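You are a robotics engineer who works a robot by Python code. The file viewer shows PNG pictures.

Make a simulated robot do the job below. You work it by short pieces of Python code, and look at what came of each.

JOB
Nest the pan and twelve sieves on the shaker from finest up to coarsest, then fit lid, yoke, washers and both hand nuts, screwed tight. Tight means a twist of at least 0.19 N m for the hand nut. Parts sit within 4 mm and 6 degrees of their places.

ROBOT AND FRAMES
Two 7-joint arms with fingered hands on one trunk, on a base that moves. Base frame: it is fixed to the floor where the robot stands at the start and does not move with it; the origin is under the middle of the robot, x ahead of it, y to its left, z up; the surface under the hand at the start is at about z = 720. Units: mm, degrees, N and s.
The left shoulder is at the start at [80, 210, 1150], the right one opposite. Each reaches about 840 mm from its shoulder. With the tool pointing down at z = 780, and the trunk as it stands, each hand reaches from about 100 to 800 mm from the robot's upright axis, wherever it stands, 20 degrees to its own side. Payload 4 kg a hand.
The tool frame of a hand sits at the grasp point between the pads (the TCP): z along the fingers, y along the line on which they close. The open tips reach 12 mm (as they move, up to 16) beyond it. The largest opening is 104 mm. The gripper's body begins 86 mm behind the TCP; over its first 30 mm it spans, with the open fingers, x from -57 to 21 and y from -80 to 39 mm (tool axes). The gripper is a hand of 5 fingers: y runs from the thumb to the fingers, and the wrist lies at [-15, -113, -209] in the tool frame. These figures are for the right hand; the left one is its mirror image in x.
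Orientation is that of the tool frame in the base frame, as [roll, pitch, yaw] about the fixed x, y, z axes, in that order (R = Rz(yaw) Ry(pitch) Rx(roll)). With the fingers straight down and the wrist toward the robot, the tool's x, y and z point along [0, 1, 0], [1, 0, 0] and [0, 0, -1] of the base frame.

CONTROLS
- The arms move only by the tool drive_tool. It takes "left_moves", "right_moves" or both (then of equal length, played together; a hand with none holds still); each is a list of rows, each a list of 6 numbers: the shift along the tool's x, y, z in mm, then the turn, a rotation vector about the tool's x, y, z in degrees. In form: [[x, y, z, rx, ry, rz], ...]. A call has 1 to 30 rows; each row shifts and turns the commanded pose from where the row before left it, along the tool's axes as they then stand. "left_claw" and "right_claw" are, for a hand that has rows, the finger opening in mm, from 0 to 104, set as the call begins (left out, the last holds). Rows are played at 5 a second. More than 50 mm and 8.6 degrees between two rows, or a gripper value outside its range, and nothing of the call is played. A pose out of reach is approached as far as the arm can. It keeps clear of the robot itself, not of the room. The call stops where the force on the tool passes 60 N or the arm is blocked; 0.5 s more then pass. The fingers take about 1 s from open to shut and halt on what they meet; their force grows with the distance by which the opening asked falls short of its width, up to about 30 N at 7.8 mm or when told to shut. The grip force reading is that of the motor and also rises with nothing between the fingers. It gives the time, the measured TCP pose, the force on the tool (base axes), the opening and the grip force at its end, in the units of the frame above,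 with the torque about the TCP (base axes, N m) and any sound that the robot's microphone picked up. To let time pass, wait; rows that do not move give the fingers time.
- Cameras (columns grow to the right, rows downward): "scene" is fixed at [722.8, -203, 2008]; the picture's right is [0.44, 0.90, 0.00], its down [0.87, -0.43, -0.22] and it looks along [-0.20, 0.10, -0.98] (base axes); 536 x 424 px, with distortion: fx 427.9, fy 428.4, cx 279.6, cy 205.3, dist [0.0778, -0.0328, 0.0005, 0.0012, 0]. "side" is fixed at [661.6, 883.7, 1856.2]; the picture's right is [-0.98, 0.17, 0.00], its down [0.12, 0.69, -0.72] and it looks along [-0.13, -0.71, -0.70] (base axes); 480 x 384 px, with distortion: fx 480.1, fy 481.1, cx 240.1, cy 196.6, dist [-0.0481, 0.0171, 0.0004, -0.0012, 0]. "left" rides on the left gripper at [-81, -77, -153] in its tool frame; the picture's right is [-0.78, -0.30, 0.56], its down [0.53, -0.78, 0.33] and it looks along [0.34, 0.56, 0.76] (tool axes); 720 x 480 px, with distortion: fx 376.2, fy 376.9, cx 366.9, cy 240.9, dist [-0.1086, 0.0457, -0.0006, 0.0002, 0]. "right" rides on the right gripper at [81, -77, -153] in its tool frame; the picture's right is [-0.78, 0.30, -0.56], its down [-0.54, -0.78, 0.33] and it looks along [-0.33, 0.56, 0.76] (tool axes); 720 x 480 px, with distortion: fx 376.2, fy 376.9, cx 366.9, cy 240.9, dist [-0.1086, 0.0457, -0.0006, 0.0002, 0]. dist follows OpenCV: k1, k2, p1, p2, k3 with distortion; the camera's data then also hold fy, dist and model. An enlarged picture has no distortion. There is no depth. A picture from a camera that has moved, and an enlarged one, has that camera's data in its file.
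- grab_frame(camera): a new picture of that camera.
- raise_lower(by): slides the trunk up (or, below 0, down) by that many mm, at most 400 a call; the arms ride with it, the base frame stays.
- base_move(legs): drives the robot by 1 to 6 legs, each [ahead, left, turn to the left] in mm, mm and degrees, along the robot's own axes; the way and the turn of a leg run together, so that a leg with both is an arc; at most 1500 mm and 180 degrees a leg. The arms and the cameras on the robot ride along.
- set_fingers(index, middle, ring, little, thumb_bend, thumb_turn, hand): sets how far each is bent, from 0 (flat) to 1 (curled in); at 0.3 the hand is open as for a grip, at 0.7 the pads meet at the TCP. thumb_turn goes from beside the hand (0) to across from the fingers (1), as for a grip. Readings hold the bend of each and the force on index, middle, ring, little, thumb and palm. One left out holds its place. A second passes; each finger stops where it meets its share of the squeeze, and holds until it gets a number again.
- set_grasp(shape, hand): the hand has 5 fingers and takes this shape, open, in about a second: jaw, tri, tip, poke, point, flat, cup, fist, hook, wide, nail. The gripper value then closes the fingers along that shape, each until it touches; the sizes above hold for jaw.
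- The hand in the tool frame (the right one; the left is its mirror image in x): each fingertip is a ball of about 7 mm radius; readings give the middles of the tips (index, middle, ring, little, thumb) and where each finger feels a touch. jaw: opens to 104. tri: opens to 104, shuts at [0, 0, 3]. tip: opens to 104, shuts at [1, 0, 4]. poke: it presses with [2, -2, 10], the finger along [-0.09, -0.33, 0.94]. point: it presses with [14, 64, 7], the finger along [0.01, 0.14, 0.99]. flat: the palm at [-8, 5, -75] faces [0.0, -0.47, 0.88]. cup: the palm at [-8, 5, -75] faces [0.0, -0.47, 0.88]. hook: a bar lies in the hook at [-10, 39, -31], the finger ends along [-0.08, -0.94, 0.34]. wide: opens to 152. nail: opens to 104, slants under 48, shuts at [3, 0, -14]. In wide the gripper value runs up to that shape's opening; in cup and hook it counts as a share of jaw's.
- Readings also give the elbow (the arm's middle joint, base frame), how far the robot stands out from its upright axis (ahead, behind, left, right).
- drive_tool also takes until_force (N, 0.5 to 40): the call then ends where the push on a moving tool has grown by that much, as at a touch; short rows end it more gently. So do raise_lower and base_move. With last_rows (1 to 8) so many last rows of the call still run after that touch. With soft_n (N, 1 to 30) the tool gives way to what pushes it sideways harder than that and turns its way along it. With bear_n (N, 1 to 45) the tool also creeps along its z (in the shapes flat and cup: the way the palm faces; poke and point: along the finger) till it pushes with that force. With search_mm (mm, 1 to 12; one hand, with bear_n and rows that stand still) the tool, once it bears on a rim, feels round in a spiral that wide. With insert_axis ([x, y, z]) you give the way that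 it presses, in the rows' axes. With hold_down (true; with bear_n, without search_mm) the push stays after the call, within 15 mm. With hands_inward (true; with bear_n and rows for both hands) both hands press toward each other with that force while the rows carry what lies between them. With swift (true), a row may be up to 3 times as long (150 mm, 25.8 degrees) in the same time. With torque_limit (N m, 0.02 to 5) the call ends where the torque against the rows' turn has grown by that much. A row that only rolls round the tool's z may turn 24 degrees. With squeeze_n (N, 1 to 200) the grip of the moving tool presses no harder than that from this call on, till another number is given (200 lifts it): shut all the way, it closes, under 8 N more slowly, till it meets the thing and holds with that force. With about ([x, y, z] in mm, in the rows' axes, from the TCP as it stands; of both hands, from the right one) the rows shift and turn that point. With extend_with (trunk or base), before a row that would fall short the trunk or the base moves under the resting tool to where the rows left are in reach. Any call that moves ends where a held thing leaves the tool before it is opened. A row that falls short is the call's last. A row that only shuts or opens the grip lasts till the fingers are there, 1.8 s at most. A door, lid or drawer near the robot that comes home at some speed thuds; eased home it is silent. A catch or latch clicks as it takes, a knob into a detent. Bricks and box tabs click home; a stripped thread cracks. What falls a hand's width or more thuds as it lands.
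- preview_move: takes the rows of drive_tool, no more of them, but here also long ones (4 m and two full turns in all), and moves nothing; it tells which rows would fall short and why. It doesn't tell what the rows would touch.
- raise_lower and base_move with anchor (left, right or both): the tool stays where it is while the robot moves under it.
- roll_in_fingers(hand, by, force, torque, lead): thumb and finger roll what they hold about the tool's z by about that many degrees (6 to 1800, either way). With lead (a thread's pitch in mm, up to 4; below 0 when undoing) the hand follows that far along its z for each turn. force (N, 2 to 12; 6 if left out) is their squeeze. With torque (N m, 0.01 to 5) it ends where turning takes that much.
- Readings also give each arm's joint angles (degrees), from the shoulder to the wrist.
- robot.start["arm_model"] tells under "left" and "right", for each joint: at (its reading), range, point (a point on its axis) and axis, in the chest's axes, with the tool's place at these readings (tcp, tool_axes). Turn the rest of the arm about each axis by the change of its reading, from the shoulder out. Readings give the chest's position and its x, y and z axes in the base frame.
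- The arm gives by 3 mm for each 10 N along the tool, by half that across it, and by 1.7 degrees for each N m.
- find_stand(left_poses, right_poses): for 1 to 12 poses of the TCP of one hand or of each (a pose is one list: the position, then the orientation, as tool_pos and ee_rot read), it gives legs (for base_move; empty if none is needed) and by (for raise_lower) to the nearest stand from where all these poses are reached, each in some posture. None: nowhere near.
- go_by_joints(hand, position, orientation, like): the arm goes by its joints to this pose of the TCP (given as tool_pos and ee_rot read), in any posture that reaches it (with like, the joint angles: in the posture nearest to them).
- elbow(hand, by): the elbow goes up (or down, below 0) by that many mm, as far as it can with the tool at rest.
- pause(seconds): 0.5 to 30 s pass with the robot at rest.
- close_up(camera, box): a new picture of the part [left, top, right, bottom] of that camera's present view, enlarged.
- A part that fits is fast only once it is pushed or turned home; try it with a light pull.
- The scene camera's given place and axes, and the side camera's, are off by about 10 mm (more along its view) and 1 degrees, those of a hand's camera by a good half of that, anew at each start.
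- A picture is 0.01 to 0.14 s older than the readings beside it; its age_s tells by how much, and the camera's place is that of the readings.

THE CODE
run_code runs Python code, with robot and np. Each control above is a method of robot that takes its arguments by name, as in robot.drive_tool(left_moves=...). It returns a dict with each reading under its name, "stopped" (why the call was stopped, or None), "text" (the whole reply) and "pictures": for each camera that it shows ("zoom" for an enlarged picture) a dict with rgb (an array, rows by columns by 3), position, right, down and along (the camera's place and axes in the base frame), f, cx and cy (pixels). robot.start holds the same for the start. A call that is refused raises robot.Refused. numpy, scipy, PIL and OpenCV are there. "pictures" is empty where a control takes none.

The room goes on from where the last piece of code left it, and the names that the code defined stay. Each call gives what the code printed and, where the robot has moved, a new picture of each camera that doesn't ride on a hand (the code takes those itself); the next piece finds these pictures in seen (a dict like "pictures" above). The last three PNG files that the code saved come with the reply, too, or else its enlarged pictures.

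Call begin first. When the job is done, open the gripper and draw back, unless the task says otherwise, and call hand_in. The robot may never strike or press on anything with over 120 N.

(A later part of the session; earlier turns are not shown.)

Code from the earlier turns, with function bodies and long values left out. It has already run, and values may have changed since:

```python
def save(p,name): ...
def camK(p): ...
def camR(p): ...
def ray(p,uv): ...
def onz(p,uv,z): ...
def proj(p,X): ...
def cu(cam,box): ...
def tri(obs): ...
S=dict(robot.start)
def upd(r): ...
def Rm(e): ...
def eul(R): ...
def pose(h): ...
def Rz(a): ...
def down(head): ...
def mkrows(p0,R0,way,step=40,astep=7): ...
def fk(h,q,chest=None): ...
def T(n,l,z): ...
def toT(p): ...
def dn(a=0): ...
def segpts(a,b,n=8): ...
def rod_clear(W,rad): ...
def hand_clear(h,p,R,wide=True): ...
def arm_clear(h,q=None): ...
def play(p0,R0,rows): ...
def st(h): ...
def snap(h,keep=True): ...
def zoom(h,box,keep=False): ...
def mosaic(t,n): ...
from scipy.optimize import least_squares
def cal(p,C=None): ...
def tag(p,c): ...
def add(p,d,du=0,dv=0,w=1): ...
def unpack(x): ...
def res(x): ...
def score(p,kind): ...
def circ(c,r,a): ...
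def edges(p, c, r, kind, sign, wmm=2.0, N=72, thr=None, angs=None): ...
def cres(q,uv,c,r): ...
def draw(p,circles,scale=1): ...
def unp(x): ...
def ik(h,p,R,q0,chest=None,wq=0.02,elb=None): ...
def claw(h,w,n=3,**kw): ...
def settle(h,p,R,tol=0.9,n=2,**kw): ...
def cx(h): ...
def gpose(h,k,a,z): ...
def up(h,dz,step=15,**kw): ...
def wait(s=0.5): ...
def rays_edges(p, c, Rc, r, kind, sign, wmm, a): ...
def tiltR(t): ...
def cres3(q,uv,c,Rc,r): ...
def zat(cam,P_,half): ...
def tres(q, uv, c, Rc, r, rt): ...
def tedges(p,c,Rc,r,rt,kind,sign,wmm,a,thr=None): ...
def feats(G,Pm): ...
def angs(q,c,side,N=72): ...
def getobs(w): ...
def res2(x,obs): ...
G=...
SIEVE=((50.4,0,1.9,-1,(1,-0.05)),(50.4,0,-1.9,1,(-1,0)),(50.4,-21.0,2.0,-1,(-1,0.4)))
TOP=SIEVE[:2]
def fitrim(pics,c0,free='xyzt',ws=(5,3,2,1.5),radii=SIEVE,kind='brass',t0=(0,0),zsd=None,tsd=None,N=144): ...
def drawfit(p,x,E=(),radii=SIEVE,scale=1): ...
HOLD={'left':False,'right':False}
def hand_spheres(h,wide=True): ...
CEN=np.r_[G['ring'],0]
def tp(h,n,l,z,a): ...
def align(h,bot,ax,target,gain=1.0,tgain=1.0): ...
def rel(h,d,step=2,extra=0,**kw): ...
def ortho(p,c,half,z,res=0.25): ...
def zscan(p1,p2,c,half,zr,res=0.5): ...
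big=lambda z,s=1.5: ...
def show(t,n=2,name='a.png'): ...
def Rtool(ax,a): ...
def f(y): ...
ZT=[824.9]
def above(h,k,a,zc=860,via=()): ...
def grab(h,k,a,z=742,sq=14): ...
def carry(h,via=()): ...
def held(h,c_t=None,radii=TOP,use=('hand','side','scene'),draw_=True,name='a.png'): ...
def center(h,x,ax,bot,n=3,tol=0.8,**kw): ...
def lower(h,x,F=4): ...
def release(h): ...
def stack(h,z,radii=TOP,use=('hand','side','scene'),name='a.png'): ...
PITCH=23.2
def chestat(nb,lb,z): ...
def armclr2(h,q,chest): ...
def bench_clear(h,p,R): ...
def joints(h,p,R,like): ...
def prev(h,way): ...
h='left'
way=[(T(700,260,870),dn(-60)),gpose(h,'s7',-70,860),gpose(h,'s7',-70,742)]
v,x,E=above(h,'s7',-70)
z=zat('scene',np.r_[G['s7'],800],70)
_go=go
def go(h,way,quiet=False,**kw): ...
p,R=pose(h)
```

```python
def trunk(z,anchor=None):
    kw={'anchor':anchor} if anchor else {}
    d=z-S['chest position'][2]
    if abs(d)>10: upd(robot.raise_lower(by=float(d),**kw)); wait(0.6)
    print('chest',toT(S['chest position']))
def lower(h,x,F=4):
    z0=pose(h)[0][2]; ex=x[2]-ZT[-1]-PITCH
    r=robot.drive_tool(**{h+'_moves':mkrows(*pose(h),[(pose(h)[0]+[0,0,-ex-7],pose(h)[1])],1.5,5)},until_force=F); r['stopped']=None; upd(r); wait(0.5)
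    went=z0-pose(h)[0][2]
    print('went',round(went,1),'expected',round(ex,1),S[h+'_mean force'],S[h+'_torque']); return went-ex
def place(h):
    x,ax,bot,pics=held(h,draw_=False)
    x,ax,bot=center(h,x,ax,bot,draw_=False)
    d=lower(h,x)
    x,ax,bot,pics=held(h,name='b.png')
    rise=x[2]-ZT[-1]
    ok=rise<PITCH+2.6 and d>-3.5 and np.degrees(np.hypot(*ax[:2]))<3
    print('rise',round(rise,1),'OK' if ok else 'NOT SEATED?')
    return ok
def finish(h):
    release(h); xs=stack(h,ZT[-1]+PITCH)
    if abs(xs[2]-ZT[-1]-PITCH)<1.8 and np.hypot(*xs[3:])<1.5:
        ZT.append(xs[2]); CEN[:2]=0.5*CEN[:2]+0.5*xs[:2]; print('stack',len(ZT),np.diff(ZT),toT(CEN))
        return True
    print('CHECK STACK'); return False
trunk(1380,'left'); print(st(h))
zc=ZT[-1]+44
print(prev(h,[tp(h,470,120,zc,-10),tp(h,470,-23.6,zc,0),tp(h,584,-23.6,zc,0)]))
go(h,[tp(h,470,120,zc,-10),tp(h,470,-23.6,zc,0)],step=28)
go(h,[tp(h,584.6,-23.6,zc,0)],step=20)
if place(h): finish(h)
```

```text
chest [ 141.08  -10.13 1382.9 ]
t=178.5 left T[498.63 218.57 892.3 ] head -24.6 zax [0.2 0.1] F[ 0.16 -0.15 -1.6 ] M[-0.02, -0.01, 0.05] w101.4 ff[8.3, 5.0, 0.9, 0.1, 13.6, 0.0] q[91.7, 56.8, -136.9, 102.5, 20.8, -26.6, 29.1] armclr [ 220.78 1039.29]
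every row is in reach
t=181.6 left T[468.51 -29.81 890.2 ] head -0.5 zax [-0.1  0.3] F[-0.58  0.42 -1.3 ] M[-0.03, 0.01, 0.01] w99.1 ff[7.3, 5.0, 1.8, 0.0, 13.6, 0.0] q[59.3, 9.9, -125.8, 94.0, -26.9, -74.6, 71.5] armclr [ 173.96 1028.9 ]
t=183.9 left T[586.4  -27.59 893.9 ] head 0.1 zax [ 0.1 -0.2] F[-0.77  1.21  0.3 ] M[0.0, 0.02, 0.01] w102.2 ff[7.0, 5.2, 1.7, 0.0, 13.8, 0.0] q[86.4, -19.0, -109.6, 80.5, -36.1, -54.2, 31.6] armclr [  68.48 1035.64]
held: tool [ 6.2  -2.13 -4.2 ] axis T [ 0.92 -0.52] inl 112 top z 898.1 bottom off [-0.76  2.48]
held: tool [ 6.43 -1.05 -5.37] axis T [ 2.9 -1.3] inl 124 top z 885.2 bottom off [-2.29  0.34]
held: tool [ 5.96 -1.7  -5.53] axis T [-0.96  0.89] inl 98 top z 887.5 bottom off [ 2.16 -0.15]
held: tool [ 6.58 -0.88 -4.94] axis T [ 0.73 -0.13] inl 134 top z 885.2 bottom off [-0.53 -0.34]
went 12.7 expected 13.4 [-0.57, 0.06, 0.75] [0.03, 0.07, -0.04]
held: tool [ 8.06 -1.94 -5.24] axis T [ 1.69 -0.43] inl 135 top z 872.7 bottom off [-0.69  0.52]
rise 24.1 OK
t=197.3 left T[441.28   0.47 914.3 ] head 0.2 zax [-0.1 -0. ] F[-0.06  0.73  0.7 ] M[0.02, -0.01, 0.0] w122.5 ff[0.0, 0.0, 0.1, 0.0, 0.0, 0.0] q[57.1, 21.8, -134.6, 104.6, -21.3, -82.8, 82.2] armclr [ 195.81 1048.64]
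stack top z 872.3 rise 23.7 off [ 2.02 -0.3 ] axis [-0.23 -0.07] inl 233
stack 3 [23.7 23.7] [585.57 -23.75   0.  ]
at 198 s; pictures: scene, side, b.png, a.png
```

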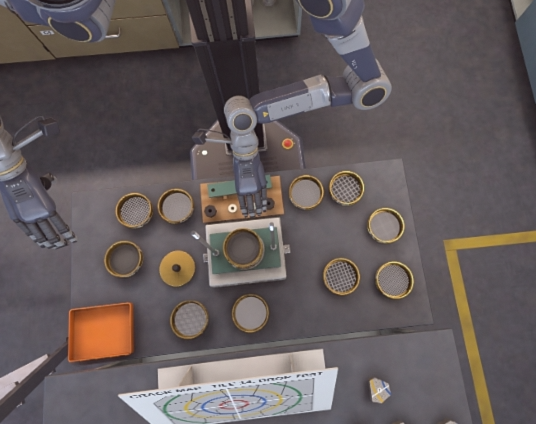

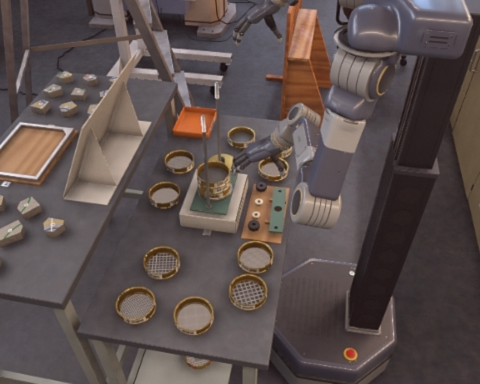

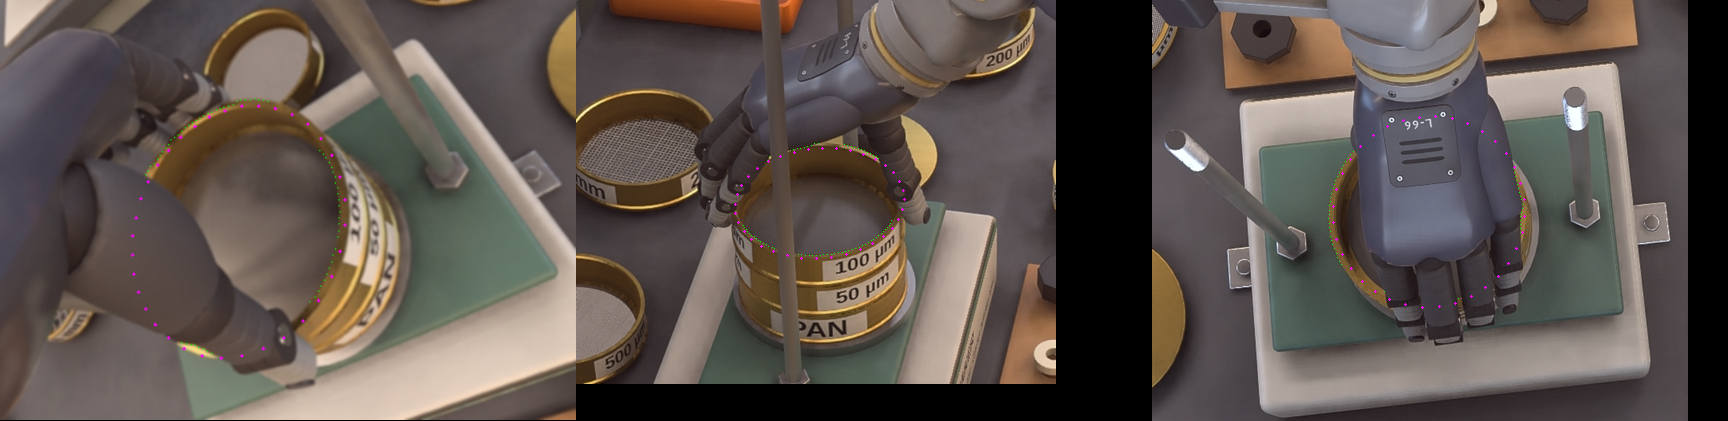

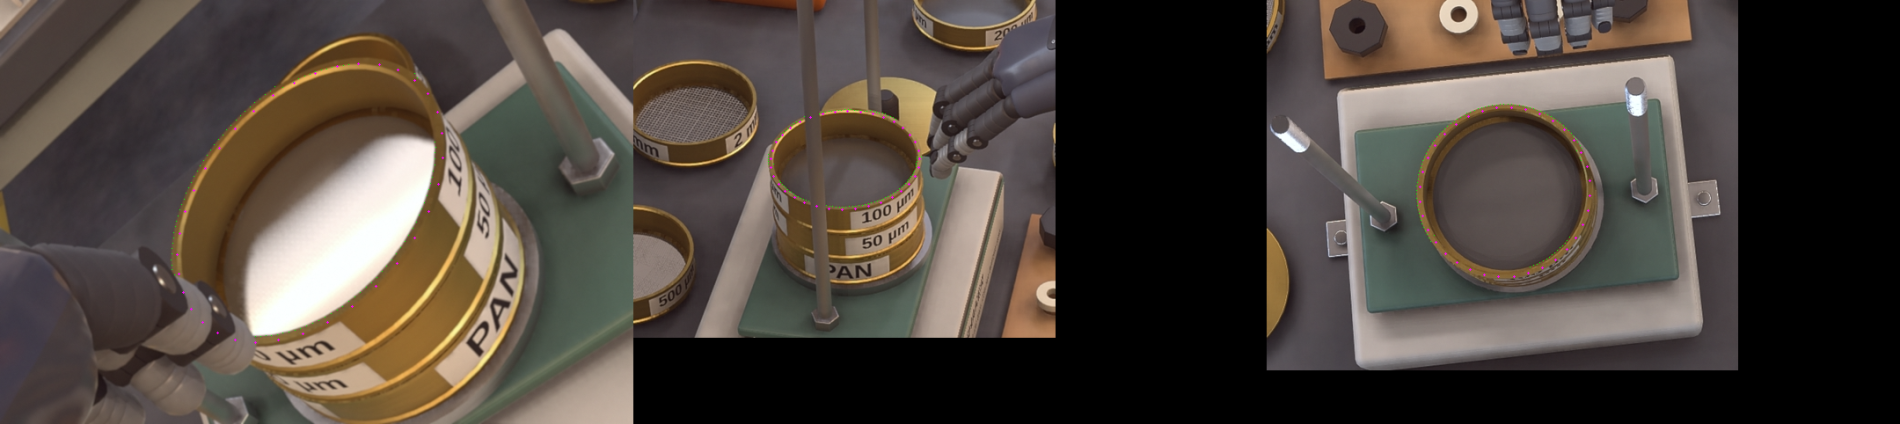

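```python
def fitrim(pics,c0,free='xyzt',ws=(5,3,2,1.5),radii=SIEVE,kind='brass',t0=(0,0),zsd=None,tsd=None,N=144):
    if isinstance(pics,dict): pics=[pics]
    nui=len(pics)>1 and any(p['cam'] in('left','right') for p in pics) and any(p['cam'] in('scene','side') for p in pics)
    x=np.r_[c0,t0,0,0,0].astype(float); x00=x.copy(); idx=[0,1]+([2] if 'z' in free else [])+([3,4] if 't' in free else [])+([5,6,7] if nui else [])
    def cc(xx,p): return xx[:3]+(xx[5:8] if p['cam'] in('left','right') else 0)
    def rs(xx):
        Rc=tiltR(xx[3:5]); return np.concatenate([tres(q,e,cc(xx,p)+Rc[:,2]*r_[1],Rc,r_[0],r_[2]) for p,q,e,r_ in E])
    for w in ws:
        E=[]; Rc=tiltR(x[3:5])
        for p in pics:
            q=cal(p); d=x[:3]-q['position']
            for r_ in radii:
                if r_[1]<-5 and np.hypot(*d[:2])<0.35*abs(d[2]): continue
                e=tedges(p,cc(x,p)+Rc[:,2]*r_[1],Rc,r_[0],r_[2],kind,r_[3],w,angs(q,x[:3],r_[4],N))
                if len(e): E.append((p,q,e,r_))
        def f(y):
            xx=x.copy(); xx[idx]=y
            r=rs(xx)/(0.2*w); r=np.sign(r)*np.sqrt(np.log1p(r**2))
            pr=list(xx[5:8]*1.5)
            if zsd: pr+=[(xx[2]-x00[2])/zsd]
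            if tsd: pr+=list((xx[3:5]-x00[3:5])/tsd)
            return np.r_[r,pr]
        s=least_squares(f,x[idx]); x[idx]=s.x
    r=rs(x)
    return x[:5],int((abs(r)<0.5).sum()),E
CEN=np.r_[G['ring'],0]; PITCH=23.6
xs=stack(h,872.3,use=('side','scene')); xs=stack(h,872.3)
go(h,[tp(h,440,300,930,-10)],step=30)
xs=stack(h,872.3,use=('side','scene'))
```

```text
stack top z 871.4 rise -0.9 off [ 1.98 -0.64] axis [ 0.42 -0.67] inl 166
stack top z 871.4 rise -0.9 off [ 1.98 -0.63] axis [ 0.28 -0.79] inl 246
t=200.4 left T[442.64 101.33 921.8 ] head -3.1 zax [0.  0.1] F[-0.12  0.6  -0.1 ] M[0.0, 0.02, -0.02] w122.5 ff[0.0, 0.0, 0.0, 0.1, 0.1, 0.0] q[52.1, 54.3, -146.6, 115.6, -10.0, -74.9, 105.0] armclr [ 197.61 1069.57]
stack top z 871.4 rise -0.9 off [ 1.94 -0.63] axis [ 0.28 -0.68] inl 153
at 200 s; pictures: scene, side, a.png
```

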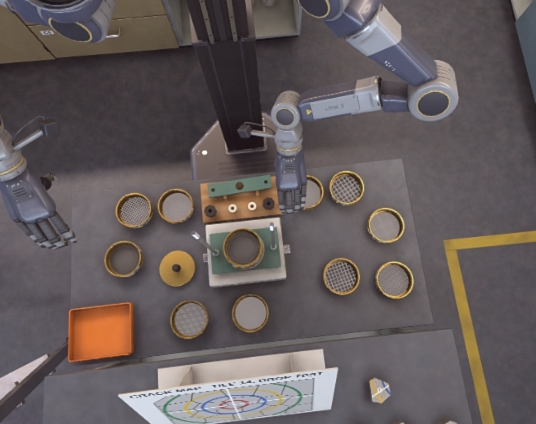

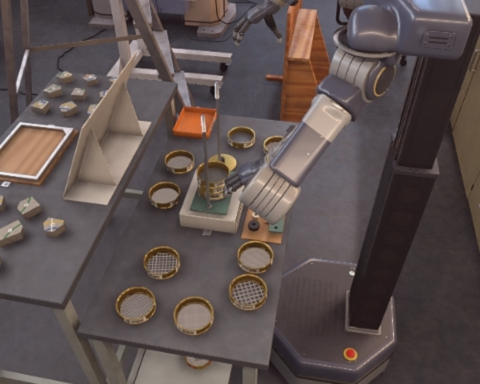

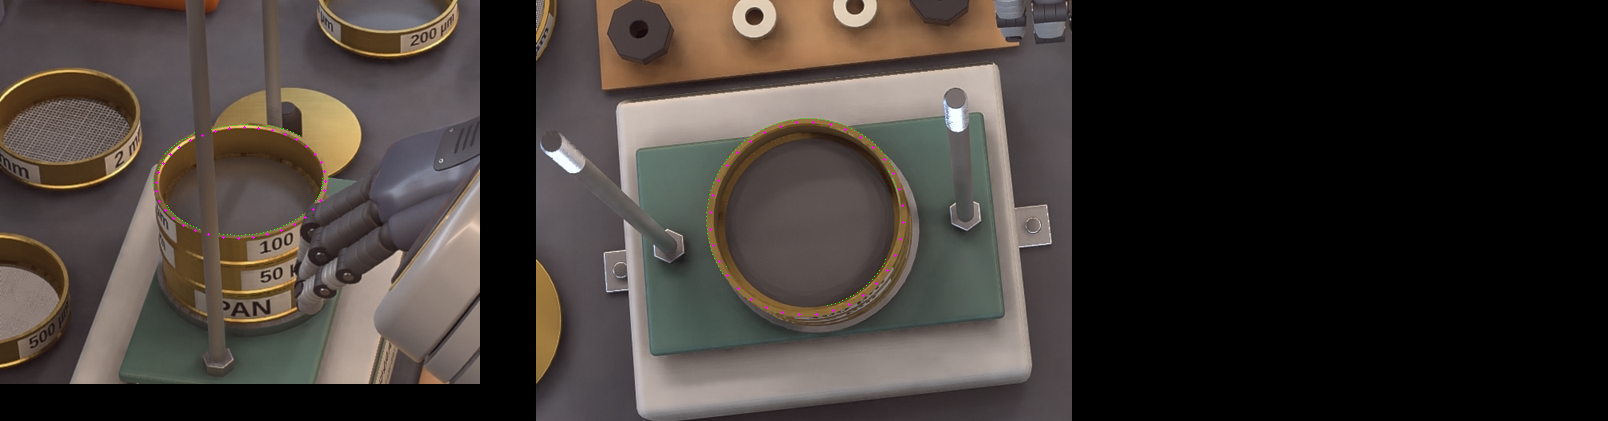

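```python
ZT[-1]=871.6
_upd0=upd
LAST={}
def upd(r):
    LAST['r']=r
    for k,v in r.items():
        if k not in('pictures','text'): S[k]=v
    if r.get('stopped'): print('STOPPED:',r['stopped'])
    for l in r['text'].split('\n'):
        if any(w in l for w in('short','sound','heard','limit','reach')): print('  >>',l)
    return r
def go(h,way,quiet=False,check=True,**kw):
    r=_go(h,way,quiet=True,**kw); upd(robot.pause(seconds=0.6))
    if not quiet: print(st(h))
    e=np.linalg.norm(pose(h)[0]-way[-1][0])
    if check and e>9 and not kw.get('until_force'): print(r['text'][:1500]); raise Exception(f'fell short by {e:.0f}')
    return r
print(prev(h,[tp(h,440,300,930,-10)]))
p0,R0=pose(h); print(robot.preview_move(left_moves=mkrows(p0,R0,[tp(h,440,300,930,-10)],30,7))['text'])
```

```text
left hand would fall short: row 1, 2, 3, 4 (row 1: joint 3 at its end (1 is at the shoulder); short by 47.0 mm and 2.0 degrees; another posture of the arm reaches the last pose; with extend_with the robot looks for a place from which the rows are in reach)
left hand would fall short: row 1, 2, 3, 4, 5, 6, 7 (row 1: joint 3 at its end (1 is at the shoulder); short by 27.0 mm and 1.0 degrees; another posture of the arm reaches the last pose; with extend_with the robot looks for a place from which the rows are in reach)
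left fingertips at the last pose, as now bent (base frame): [[567.0, 84.0, 933.0], [577.0, 98.0, 932.0], [587.0, 112.0, 936.0], [592.0, 126.0, 956.0], [454.0, 159.0, 933.0]]
at 200 s; pictures: scene, side
```

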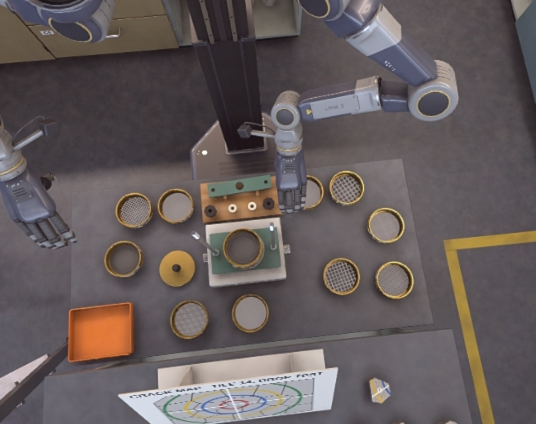

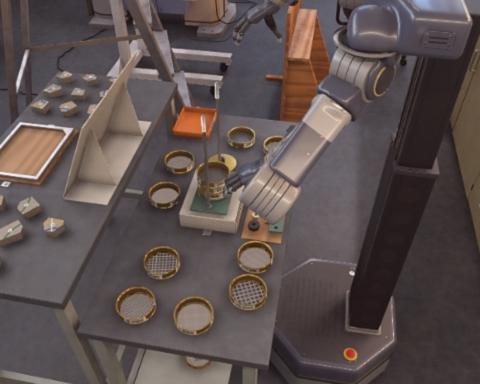

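```python
upd(robot.base_move(legs=[[-80,0,0]],anchor='left')); wait(1); print(st('left'))
def safe(h,way,**kw):
    t=prev(h,way)
    if 'every row' not in t: raise Exception(t)
    return go(h,way,**kw)
safe('left',[(T(470,300,980),dn(-15))],step=30)
h='right'; print(st(h))
print(prev(h,[gpose(h,'s4',20,860),gpose(h,'s4',20,742)]))
```

```text
t=203.5 left T[442.29 102.27 919.9 ] head -3.1 zax [0.  0.1] F[0.12 1.11 0.7 ] M[0.01, -0.02, -0.02] w122.5 ff[0.1, 0.0, 0.0, 0.0, 0.0, 0.0] q[47.2, 58.3, -133.0, 107.0, 2.0, -65.4, 97.1] armclr [ 197.94 1067.94]
t=205.9 left T[468.8  300.93 982.  ] head -14.8 zax [-0.   0.3] F[ 0.22 -0.02 -0.4 ] M[0.02, 0.01, 0.03] w122.5 ff[0.0, 0.0, 0.0, 0.0, 0.0, 0.0] q[71.4, 93.1, -141.0, 106.6, 7.5, -16.6, 87.5] armclr [ 299.65 1130.1 ]
t=205.9 right T[ 424.41 -368.72 1132.1 ] head 15.0 zax [-0.3 -0.2] F[ 0.25 -0.66  0.3 ] M[0.0, -0.03, -0.01] w121.9 ff[0.0, 0.0, 0.0, 0.1, 0.0, 0.0] q[105.6, 97.8, -105.3, 120.1, 90.3, -35.9, -2.0] armclr [ 388.15 1280.43]
every row is in reach
at 206 s; pictures: scene, side
```

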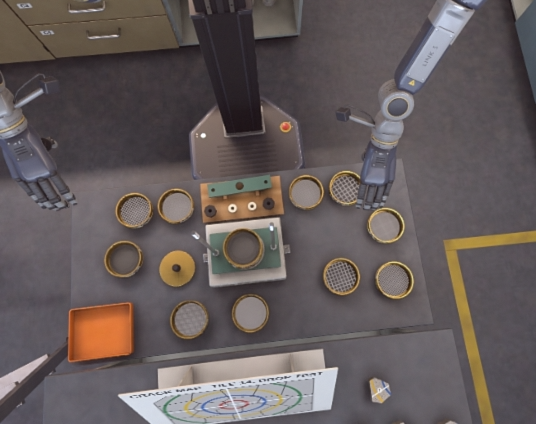

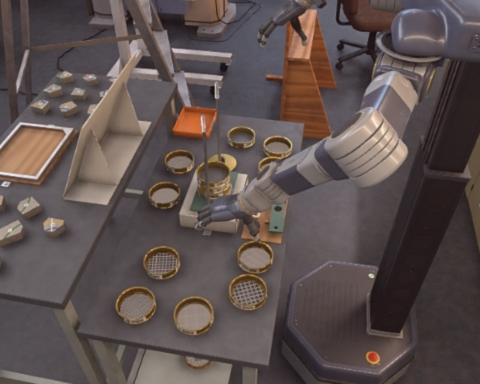

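```python
def pick(h,k,a,via=()):
    v,x,E=above(h,k,a,via=via)
    if np.linalg.norm(x[:2]-G[k])>4: show([drawfit(v,x,E,TOP)],1); raise Exception('sieve not where expected')
    G[k]=x[:2]; grab(h,k,a)
def carry(h,via=()):
    zc=max(ZT[-1]+45,860); p,R=pose(h)
    safe(h,[(np.r_[p[:2],850],R)]+list(via)+[tp(h,455,-23.6,zc,0)],step=28,quiet=True)
    safe(h,[tp(h,584.6,-23.6,zc,0)],step=20)
def ease(h,steer=True):
    x,ax,bot,pics=held(h,draw_=False)
    off=(x[:3]-CEN)*[1,1,0]
    if steer and np.linalg.norm(off)>0.8:
        rel(h,-off*0.9,step=0.6,extra=2); wait(0.5); print(st(h)); held(h,draw_=False)
    for s_ in(8,4,2): claw(h,80,n=3,squeeze_n=s_)
    print(S[h+'_finger forces']); held(h,draw_=False)
def release(h):
    r=claw(h,106,n=3); r=claw(h,122,n=4); HOLD[h]=False
    p,R=pose(h); zc=ZT[-1]+PITCH+45
    go(h,[(p+[0,0,14],R)],step=7,quiet=True)
    go(h,[(np.r_[p[:2],zc],dn(0)),tp(h,450,-23.6+(30 if h=='left' else -30),zc,0)],step=25,quiet=True)
def finish(h):
    release(h); xs=stack(h,ZT[-1]+PITCH)
    if abs(xs[2]-ZT[-1]-PITCH)<1.8 and np.hypot(*xs[3:])<1.6:
        ZT.append(xs[2]); print('stack',len(ZT),np.diff(ZT)); return True
    print('CHECK STACK'); return False
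pick(h,'s4',15)
carry(h,via=[tp(h,470,-200,900,10)])
if place(h): ease(h); finish(h)
```

```text
t=210.4 right T[ 560.64 -379.6   792.9 ] head 15.0 zax [ 0.2 -0. ] F[-0.11  0.28 -0.5 ] M[-0.01, 0.02, -0.03] w121.9 ff[0.0, 0.0, 0.0, 0.0, 0.0, 0.1] q[66.6, 47.1, -108.1, 47.7, 97.8, -18.2, -46.9] armclr [275.35 940.16]
s4 seen offset [-0.89  0.67] 106 pos err [ 0.56 -1.92  2.9 ]
err [-0.46  0.22 -0.4 ]
t=217.3 right T[ 559.77 -375.55  741.2 ] head 14.9 zax [0.1 0.1] F[ 1.69 -0.22  1.8 ] M[0.05, 0.0, 0.02] w94.2 ff[9.8, 7.5, 1.5, 0.1, 16.5, 0.0] q[56.7, 37.8, -88.8, 30.2, 108.1, -21.6, -73.0] armclr [273.46 888.86]
[[7.0, 49.7, -8.2], [-11.4, 51.8, 3.8], [-25.8, 47.8, 0.1], None, [0.2, -50.5, -7.1]]
t=226.5 right T[583.26 -16.06 915.9 ] head -0.2 zax [-0.1  0. ] F[-0.15 -0.16 -1.9 ] M[-0.03, -0.04, 0.01] w96.4 ff[8.5, 6.7, 1.5, 0.1, 15.8, 0.2] q[106.1, -35.5, -105.0, 73.6, -38.9, -48.4, 7.7] armclr [  69.97 1063.97]
held: tool [-8.71  0.55 -7.5 ] axis T [1.72 4.46] inl 153 top z 923.4 bottom off [-1.61 -3.35]
held: tool [-8.95 -0.92 -7.17] axis T [ 0.72 -0.87] inl 155 top z 908.6 bottom off [-1.28 -0.57]
held: tool [-7.82  0.14 -8.05] axis T [ 0.74 -1.31] inl 153 top z 908.6 bottom off [-0.33 -0.47]
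went 13.2 expected 13.4 [0.67, 0.06, 1.03] [0.0, -0.1, 0.0]
held: tool [-8.41 -2.08 -7.75] axis T [1.14 0.48] inl 138 top z 895.0 bottom off [-1.15 -0.5 ]
rise 23.4 OK
held: tool [-8.42 -2.1  -7.75] axis T [1.17 0.47] inl 134 top z 895.0 bottom off [-1.2 -0.5]
[2.0, 3.4, 0.1, 0.1, 6.1, 0.1]
held: tool [-9.02 -1.41 -8.79] axis T [1.42 0.52] inl 146 top z 894.8 bottom off [-1.46 -1.5 ]
Traceback (most recent call last):
  File "code52", line 23, in finish
    release(h); xs=stack(h,ZT[-1]+PITCH)
    ~~~~~~~^^^
  File "code52", line 21, in release
    go(h,[(np.r_[p[:2],zc],dn(0)),tp(h,450,-23.6+(30 if h=='left' else -30),zc,0)],step=25,quiet=True)
    ~~^^^^^^^^^^^^^^^^^^^^^^^^^^^^^^^^^^^^^^^^^^^^^^^^^^^^^^^^^^^^^^^^^^^^^^^^^^^^^^^^^^^^^^^^^^^^^^^^
  File "code50", line 14, in go
    r=_go(h,way,quiet=True,**kw); upd(robot.pause(seconds=0.6))
  File "code9", line 50, in go
    if c<minclr: raise Exception(f'hand clearance {c:.0f}')
                 ^^^^^^^^^^^^^^^^^^^^^^^^^^^^^^^^^^^^^^^^^^
Exception: hand clearance 9
at 241 s; pictures: scene, side, b.png
```

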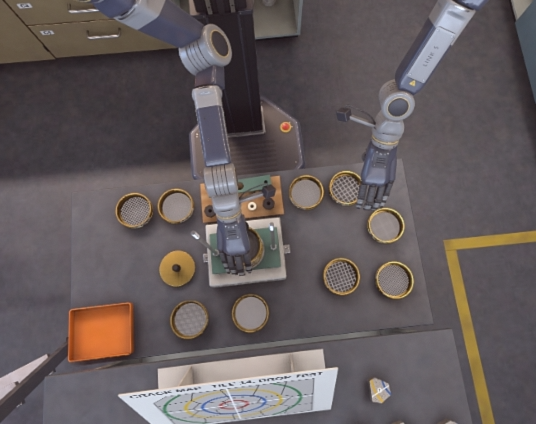

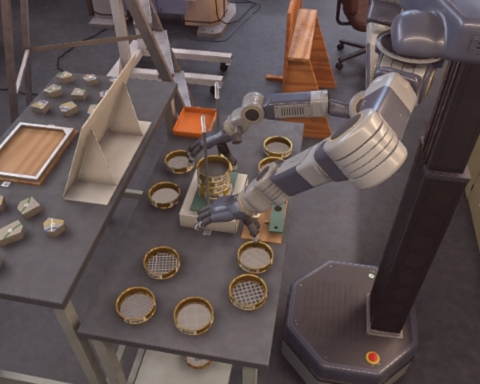

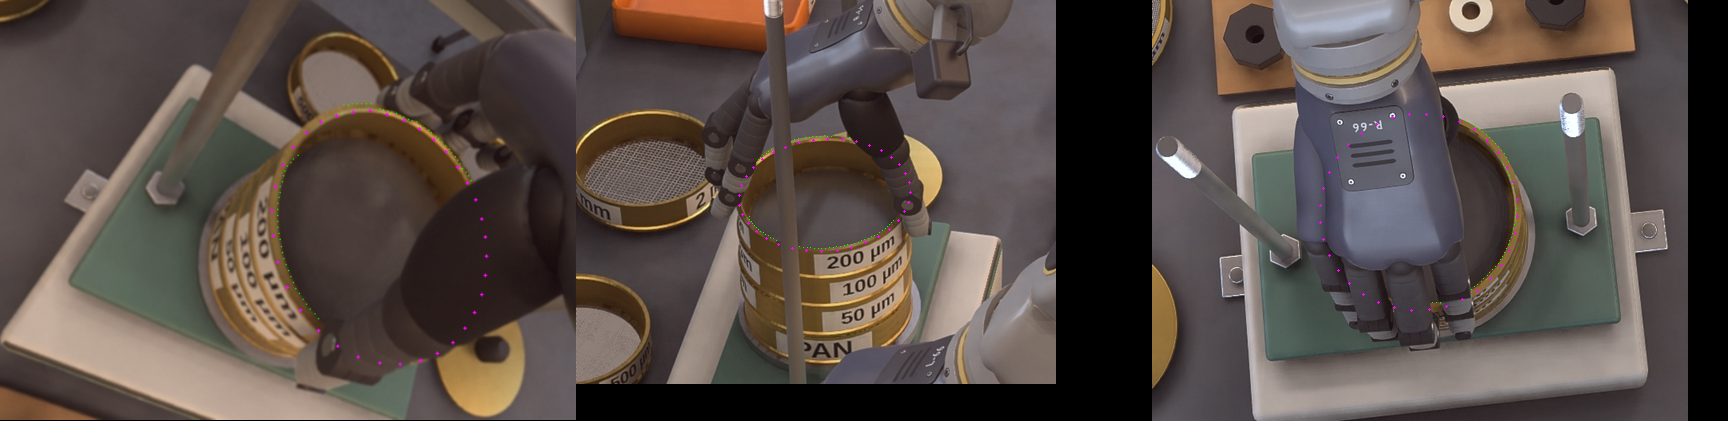

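```python
def retreat(h):
    p,R=pose(h); zc=ZT[-1]+PITCH+45
    go(h,[(np.r_[p[:2],zc],dn(0)),tp(h,450,-23.6,zc,0)],step=25,quiet=True)
def release(h):
    r=claw(h,106,n=3); r=claw(h,122,n=4); HOLD[h]=False
    p,R=pose(h); go(h,[(p+[0,0,14],R)],step=7,quiet=True); retreat(h)
def check(h):
    xs=stack(h,ZT[-1]+PITCH)
    if abs(xs[2]-ZT[-1]-PITCH)<1.8 and np.hypot(*xs[3:])<1.6:
        ZT.append(xs[2]); print('stack',len(ZT),np.diff(ZT)); return True
    print('CHECK STACK'); return False
def finish(h): release(h); return check(h)
retreat(h); check(h)
```

```text
stack top z 895.2 rise 23.6 off [-0.14 -0.6 ] axis [-0.23 -0.02] inl 283
stack 4 [23.7  23.   23.55]
at 244 s; pictures: scene, side, a.png
```

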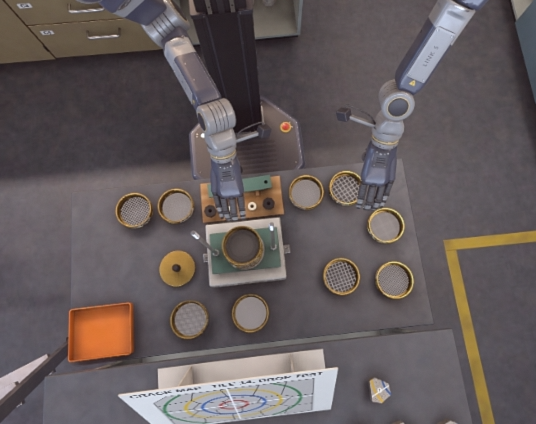

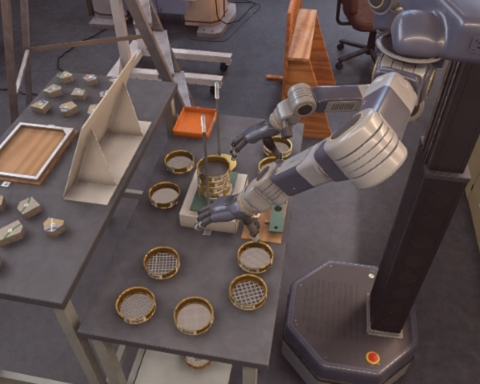

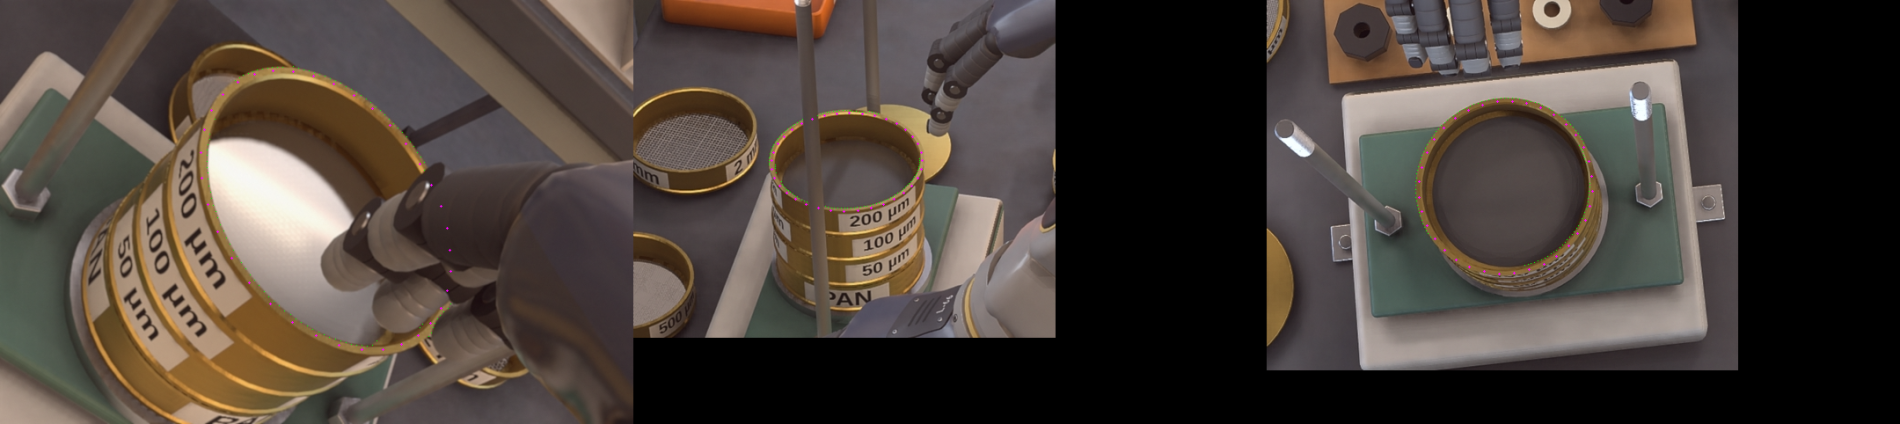

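```python
def park(h,z=1000):
    s=1 if h=='left' else -1; p,R=pose(h); z=max(z,p[2])
    safe(h,[(T(440,-10+s*150,z),dn(0)),(T(440,-10+s*330,z),dn(-s*10))],step=35)
park('right')
h='left'
print(prev(h,[gpose(h,'s12',-5,860),gpose(h,'s12',-5,742)]))
pick(h,'s12',-5)
carry(h,via=[tp(h,440,100,ZT[-1]+45,0)])
if place(h): ease(h); finish(h)
```

```text
t=247.8 right T[ 440.18 -337.52 1001.1 ] head 9.6 zax [ 0.3 -0. ] F[0.33 0.55 0.1 ] M[-0.03, 0.0, 0.03] w122.7 ff[0.0, 0.0, 0.0, 0.1, 0.0, 0.0] q[54.1, -2.4, -14.1, 113.0, 27.1, -85.0, -45.9] armclr [ 309.96 1021.12]
every row is in reach
t=251.6 left T[418.8  170.25 790.5 ] head -5.3 zax [-0.3 -0.2] F[-0.94 -0.35  0.  ] M[0.0, -0.05, -0.01] w122.5 ff[0.0, 0.0, 0.0, 0.1, 0.0, 0.1] q[70.0, 44.6, -145.6, 84.4, -20.3, -40.0, 95.1] armclr [243.3  937.46]
s12 seen offset [-1.94 -0.19] 83 pos err [-1.05 -1.06  0.5 ]
err [1.2  0.31 0.2 ]
t=258.5 left T[418.58 171.13 743.1 ] head -4.8 zax [ 0.1 -0.2] F[ 1.03 -0.47  2.3 ] M[0.01, 0.0, 0.05] w98.9 ff[8.4, 6.2, 1.2, 0.1, 15.3, 0.0] q[69.8, 37.8, -144.5, 72.3, -27.9, -34.2, 100.0] armclr [244.09 891.42]
[[-6.8, 50.0, -5.7], [9.9, 51.1, 4.1], [25.0, 49.0, -0.7], None, [-0.1, -50.2, -5.3]]
t=267.2 left T[584.82 -28.5  939.8 ] head 0.4 zax [0.3 0.1] F[ 0.05 -0.41 -1.  ] M[-0.03, 0.0, -0.01] w98.1 ff[6.6, 5.8, 2.7, 0.0, 13.8, 0.0] q[10.7, 46.0, -83.9, 73.8, 10.4, -68.8, 72.6] armclr [  68.43 1087.2 ]
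held: tool [ 6.78  0.37 -6.54] axis T [-0.06 -0.45] inl 127 top z 946.4 bottom off [0.57 2.09]
held: tool [ 6.72  0.27 -7.2 ] axis T [-0.01 -0.35] inl 133 top z 933.1 bottom off [-0.98  1.23]
held: tool [ 5.21 -0.18 -7.88] axis T [ 0.09 -0.38] inl 130 top z 931.2 bottom off [ 0.01 -0.25]
went 12.2 expected 12.4 [-0.37, -0.08, 0.84] [0.01, 0.06, -0.03]
held: tool [ 6.8  -0.16 -7.28] axis T [0.26 0.45] inl 131 top z 918.4 bottom off [ 0.54 -0.33]
rise 23.2 OK
held: tool [ 6.81 -0.23 -7.28] axis T [0.28 0.41] inl 132 top z 918.4 bottom off [ 0.46 -0.31]
[4.3, 1.7, 0.7, 0.1, 4.4, 0.1]
held: tool [ 7.26 -1.09 -6.36] axis T [0.35 0.43] inl 133 top z 918.4 bottom off [-1.37 -0.54]
stack top z 918.1 rise 23.0 off [-0.97 -0.63] axis [-0.04  0.07] inl 280
stack 5 [23.7  23.   23.55 22.95]
at 284 s; pictures: scene, side, b.png, a.png
```

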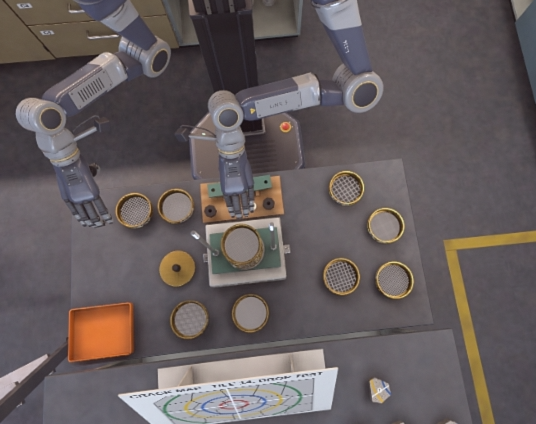

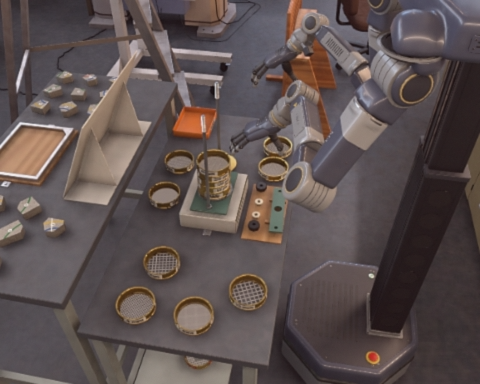

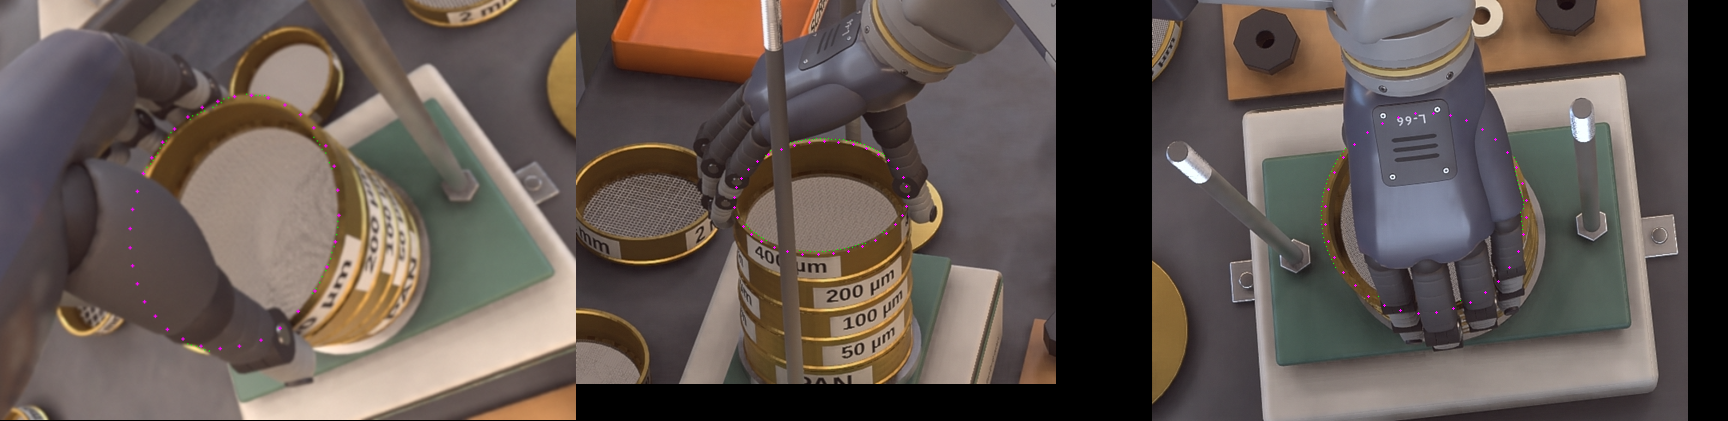

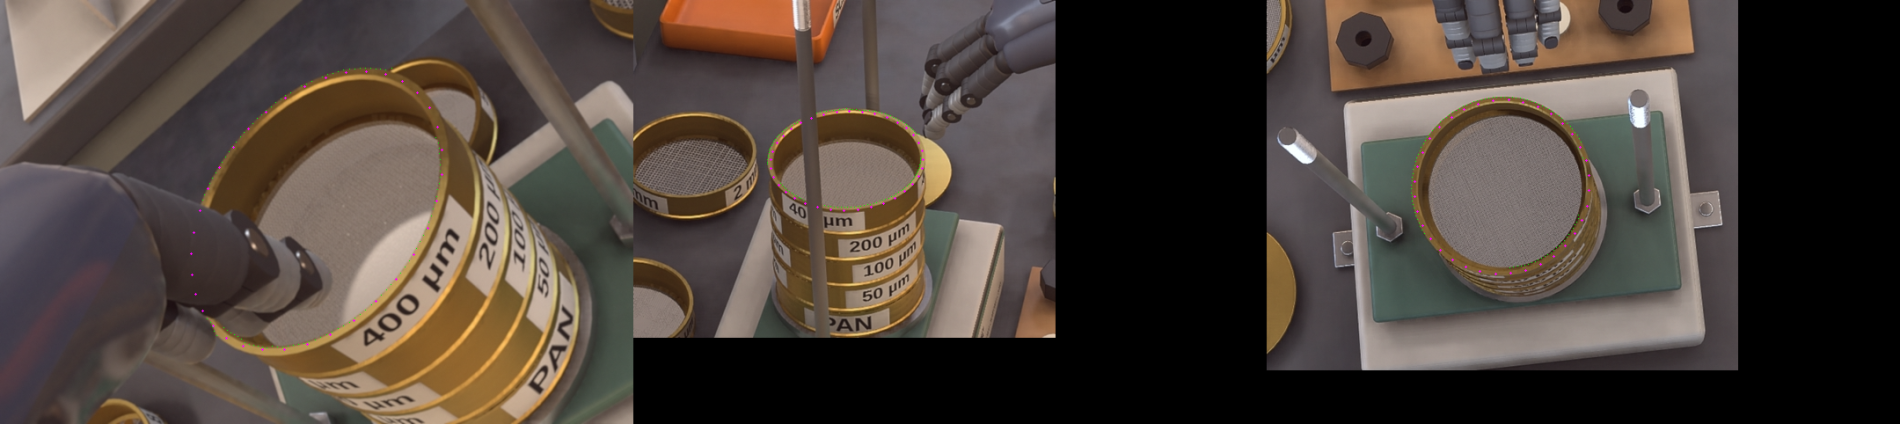

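```python
PITCH=23.3
park('left')
for a_ in(-70,-80,-90):
  for nb,lb,zc in((140,-10,1100),(150,40,1100),(160,70,1080),(160,100,1050)):
    out=[]
    for z in(742,850):
        p,R=gpose('left','s6',a_,z); ch=chestat(nb,lb,zc); q,e=ik('left',p,R,[22.4,67,-90.6,37.4,112.9,-53.2,-70.7],ch); c_,el=armclr2('left',q,ch)
        out.append(f'e{e:.0f} q4 {q[3]:.0f} q6 {q[5]:.0f} clr {c_:.0f} el {el.round()}')
    print(a_,nb,lb,zc,round(hand_clear('left',p,R)),out)
```

```text
t=287.8 left T[438.8  322.07 997.7 ] head -9.8 zax [ 0.2 -0.2] F[-0.28  0.75 -0.9 ] M[0.0, 0.0, 0.01] w117.6 ff[0.1, 0.0, 0.0, 0.1, 0.0, 0.0] q[88.3, 88.1, -132.6, 112.7, 29.6, -21.9, 55.3] armclr [ 332.09 1145.76]
-70 140 -10 1100 42 ['e0 q4 43 q6 -48 clr 50 el [ 502.  268. 1020.]', 'e0 q4 51 q6 -55 clr 55 el [ 507.  285. 1079.]']
-70 150 40 1100 42 ['e0 q4 42 q6 -45 clr 57 el [ 518.  285. 1023.]', 'e0 q4 50 q6 -53 clr 62 el [ 525.  303. 1082.]']
-70 160 70 1080 42 ['e0 q4 44 q6 -45 clr 63 el [ 533.  302. 1016.]', 'e0 q4 50 q6 -53 clr 67 el [ 539.  315. 1075.]']
-70 160 100 1050 42 ['e0 q4 41 q6 -47 clr 65 el [ 537.  308. 1003.]', 'e0 q4 45 q6 -56 clr 68 el [ 540.  317. 1061.]']
-80 140 -10 1100 42 ['e0 q4 35 q6 -56 clr 55 el [ 504.  250. 1016.]', 'e0 q4 44 q6 -63 clr 62 el [ 511.  271. 1072.]']
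-80 150 40 1100 42 ['e0 q4 33 q6 -53 clr 63 el [ 518.  269. 1017.]', 'e0 q4 43 q6 -60 clr 71 el [ 527.  289. 1075.]']
-80 160 70 1080 42 ['e0 q4 36 q6 -53 clr 72 el [ 532.  287. 1009.]', 'e0 q4 43 q6 -60 clr 77 el [ 539.  303. 1067.]']
-80 160 100 1050 42 ['e0 q4 33 q6 -54 clr 74 el [535. 294. 996.]', 'e0 q4 38 q6 -62 clr 78 el [ 541.  304. 1053.]']
-90 140 -10 1100 51 ['e0 q4 24 q6 -65 clr 50 el [ 508.  223. 1016.]', 'e0 q4 35 q6 -71 clr 62 el [ 515.  249. 1070.]']
-90 150 40 1100 51 ['e0 q4 22 q6 -63 clr 61 el [ 519.  241. 1017.]', 'e0 q4 33 q6 -68 clr 73 el [ 529.  268. 1071.]']
-90 160 70 1080 51 ['e0 q4 25 q6 -61 clr 72 el [ 531.  263. 1007.]', 'e0 q4 34 q6 -68 clr 81 el [ 540.  282. 1062.]']
-90 160 100 1050 51 ['e0 q4 22 q6 -63 clr 74 el [532. 268. 994.]', 'e0 q4 28 q6 -70 clr 81 el [ 539.  281. 1049.]']
at 288 s; pictures: scene, side
```

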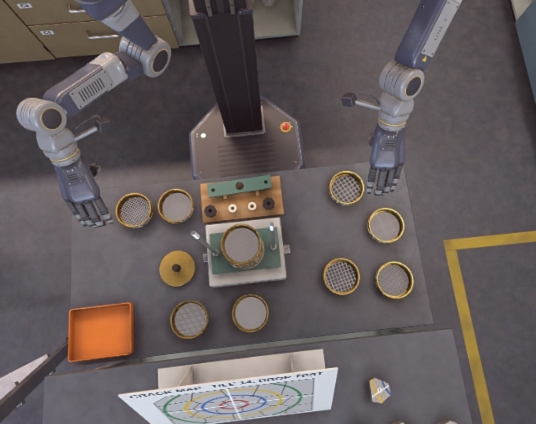

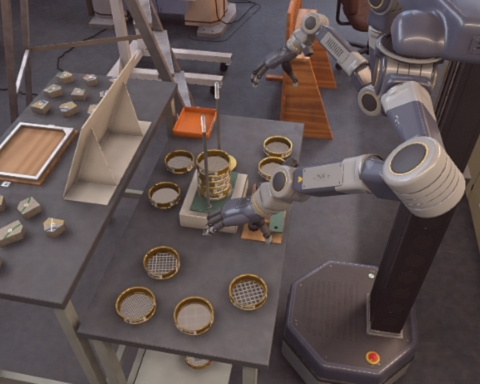

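```python
OUT=[104,97,-105,120,90,-36,-2]
def goodpost(h,n=430,l=None,z=1180):
    s=1 if h=='left' else -1; c=toT(S['chest position'])
    l=c[1]+s*370 if l is None else l
    joints(h,T(n,l,z),dn(-s*15),OUT)
goodpost('right',z=1190); goodpost('left',z=1190)
def base_to(n,l,anchor=None):
    x_,y_,hd=S['robot x, y, heading']; d=Rz(hd).T@(T(n,l,0)-np.array([x_,y_,0])); kw={'anchor':anchor} if anchor else {}
    upd(robot.base_move(legs=[[float(d[0]),float(d[1]),0]],**kw)); wait(1); print('base',toT([*S['robot x, y, heading'][:2],0])[:2],S['robot x, y, heading'][2])
base_to(148,40); trunk(1105); print(st('left')); print(st('right'))
h='left'; way=[(T(700,260,880),dn(-60)),(T(755,130,860),dn(-80)),gpose(h,'s6',-80,850),gpose(h,'s6',-80,742)]
print(prev(h,way))
```

```text
ik [ 104.    120.49 -105.61  118.05  125.62  -27.84  -20.18] 0.050484970720264366
Traceback (most recent call last):
  File "code56", line 7, in <module>
    goodpost('right',z=1190); goodpost('left',z=1190)
    ~~~~~~~~^^^^^^^^^^^^^^^^
  File "code56", line 6, in goodpost
    joints(h,T(n,l,z),dn(-s*15),OUT)
    ~~~~~~^^^^^^^^^^^^^^^^^^^^^^^^^^
  File "code45", line 4, in joints
    r=upd(robot.go_by_joints(hand=h,position=[float(a) for a in p],orientation=[float(a) for a in eul(R)],like=[float(a) for a in q])); print(st(h),toT(S[h+'_elbow'])); return r
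          ~~~~~~~~~~~~~~~~~~^^^^^^^^^^^^^^^^^^^^^^^^^^^^^^^^^^^^^^^^^^^^^^^^^^^^^^^^^^^^^^^^^^^^^^^^^^^^^^^^^^^^^^^^^^^^^^^^^^^^^^^^^
Refused: it found no way there; nothing moved
at 288 s; pictures: scene, side
```

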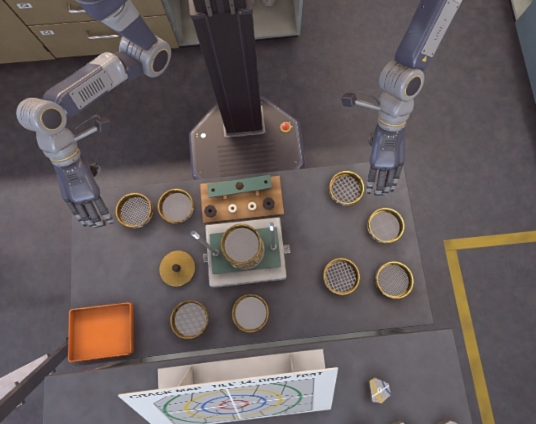

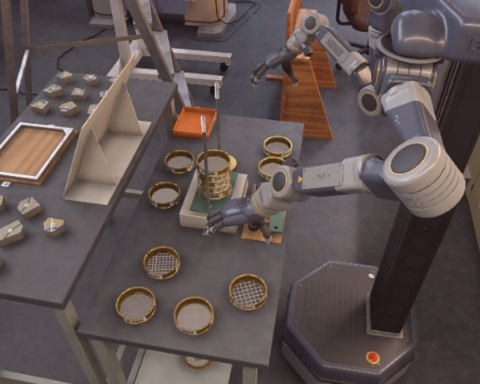

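```python
def goodpost(h):
    s=1 if h=='left' else -1; c=toT(S['chest position'])
    joints(h,T(c[0]+365,c[1]+s*360,c[2]-250),dn(-s*15),[100,95,-103,119,88,-38,-2])
def base_to(n,l,anchor=None):
    x_,y_,hd=S['robot x, y, heading']; d=Rz(hd).T@(T(n,l,0)-np.array([x_,y_,0])); kw={'anchor':anchor} if anchor else {}
    upd(robot.base_move(legs=[[float(d[0]),float(d[1]),0]],**kw)); wait(1); print('base',toT([*S['robot x, y, heading'][:2],0])[:2],S['robot x, y, heading'][2])
goodpost('right'); goodpost('left')
base_to(148,40); trunk(1110); print(st('left')); print(st('right'))
h='left'; way=[(T(700,260,880),dn(-60)),(T(755,130,860),dn(-80)),gpose(h,'s6',-80,850),gpose(h,'s6',-80,742)]
print(prev(h,way))
```

```text
ik [ 104.     99.56 -106.21  119.31   91.75  -34.31   -1.72] 0.005424540446726493
t=292.6 right T[ 428.47 -367.31 1131.6 ] head 15.1 zax [-0.  -0.2] F[-0.01  0.32 -0.1 ] M[0.0, -0.02, -0.02] w122.7 ff[0.0, 0.0, 0.0, 0.1, 0.1, 0.1] q[105.2, 95.9, -104.3, 119.6, 89.0, -37.7, -1.7] armclr [ 386.98 1278.31] [  45.34 -501.91 1418.4 ]
ik [ 104.     98.04 -105.2   119.15   90.8   -35.91   -1.67] 0.00373416855813456
Traceback (most recent call last):
  File "code57", line 8, in <module>
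    goodpost('right'); goodpost('left')
                       ~~~~~~~~^^^^^^^^
  File "code57", line 4, in goodpost
    joints(h,T(c[0]+365,c[1]+s*360,c[2]-250),dn(-s*15),[100,95,-103,119,88,-38,-2])
    ~~~~~~^^^^^^^^^^^^^^^^^^^^^^^^^^^^^^^^^^^^^^^^^^^^^^^^^^^^^^^^^^^^^^^^^^^^^^^^^
  File "code45", line 4, in joints
    r=upd(robot.go_by_joints(hand=h,position=[float(a) for a in p],orientation=[float(a) for a in eul(R)],like=[float(a) for a in q])); print(st(h),toT(S[h+'_elbow'])); return r
          ~~~~~~~~~~~~~~~~~~^^^^^^^^^^^^^^^^^^^^^^^^^^^^^^^^^^^^^^^^^^^^^^^^^^^^^^^^^^^^^^^^^^^^^^^^^^^^^^^^^^^^^^^^^^^^^^^^^^^^^^^^^
Refused: it found no way there; nothing moved
at 293 s; pictures: scene, side
```

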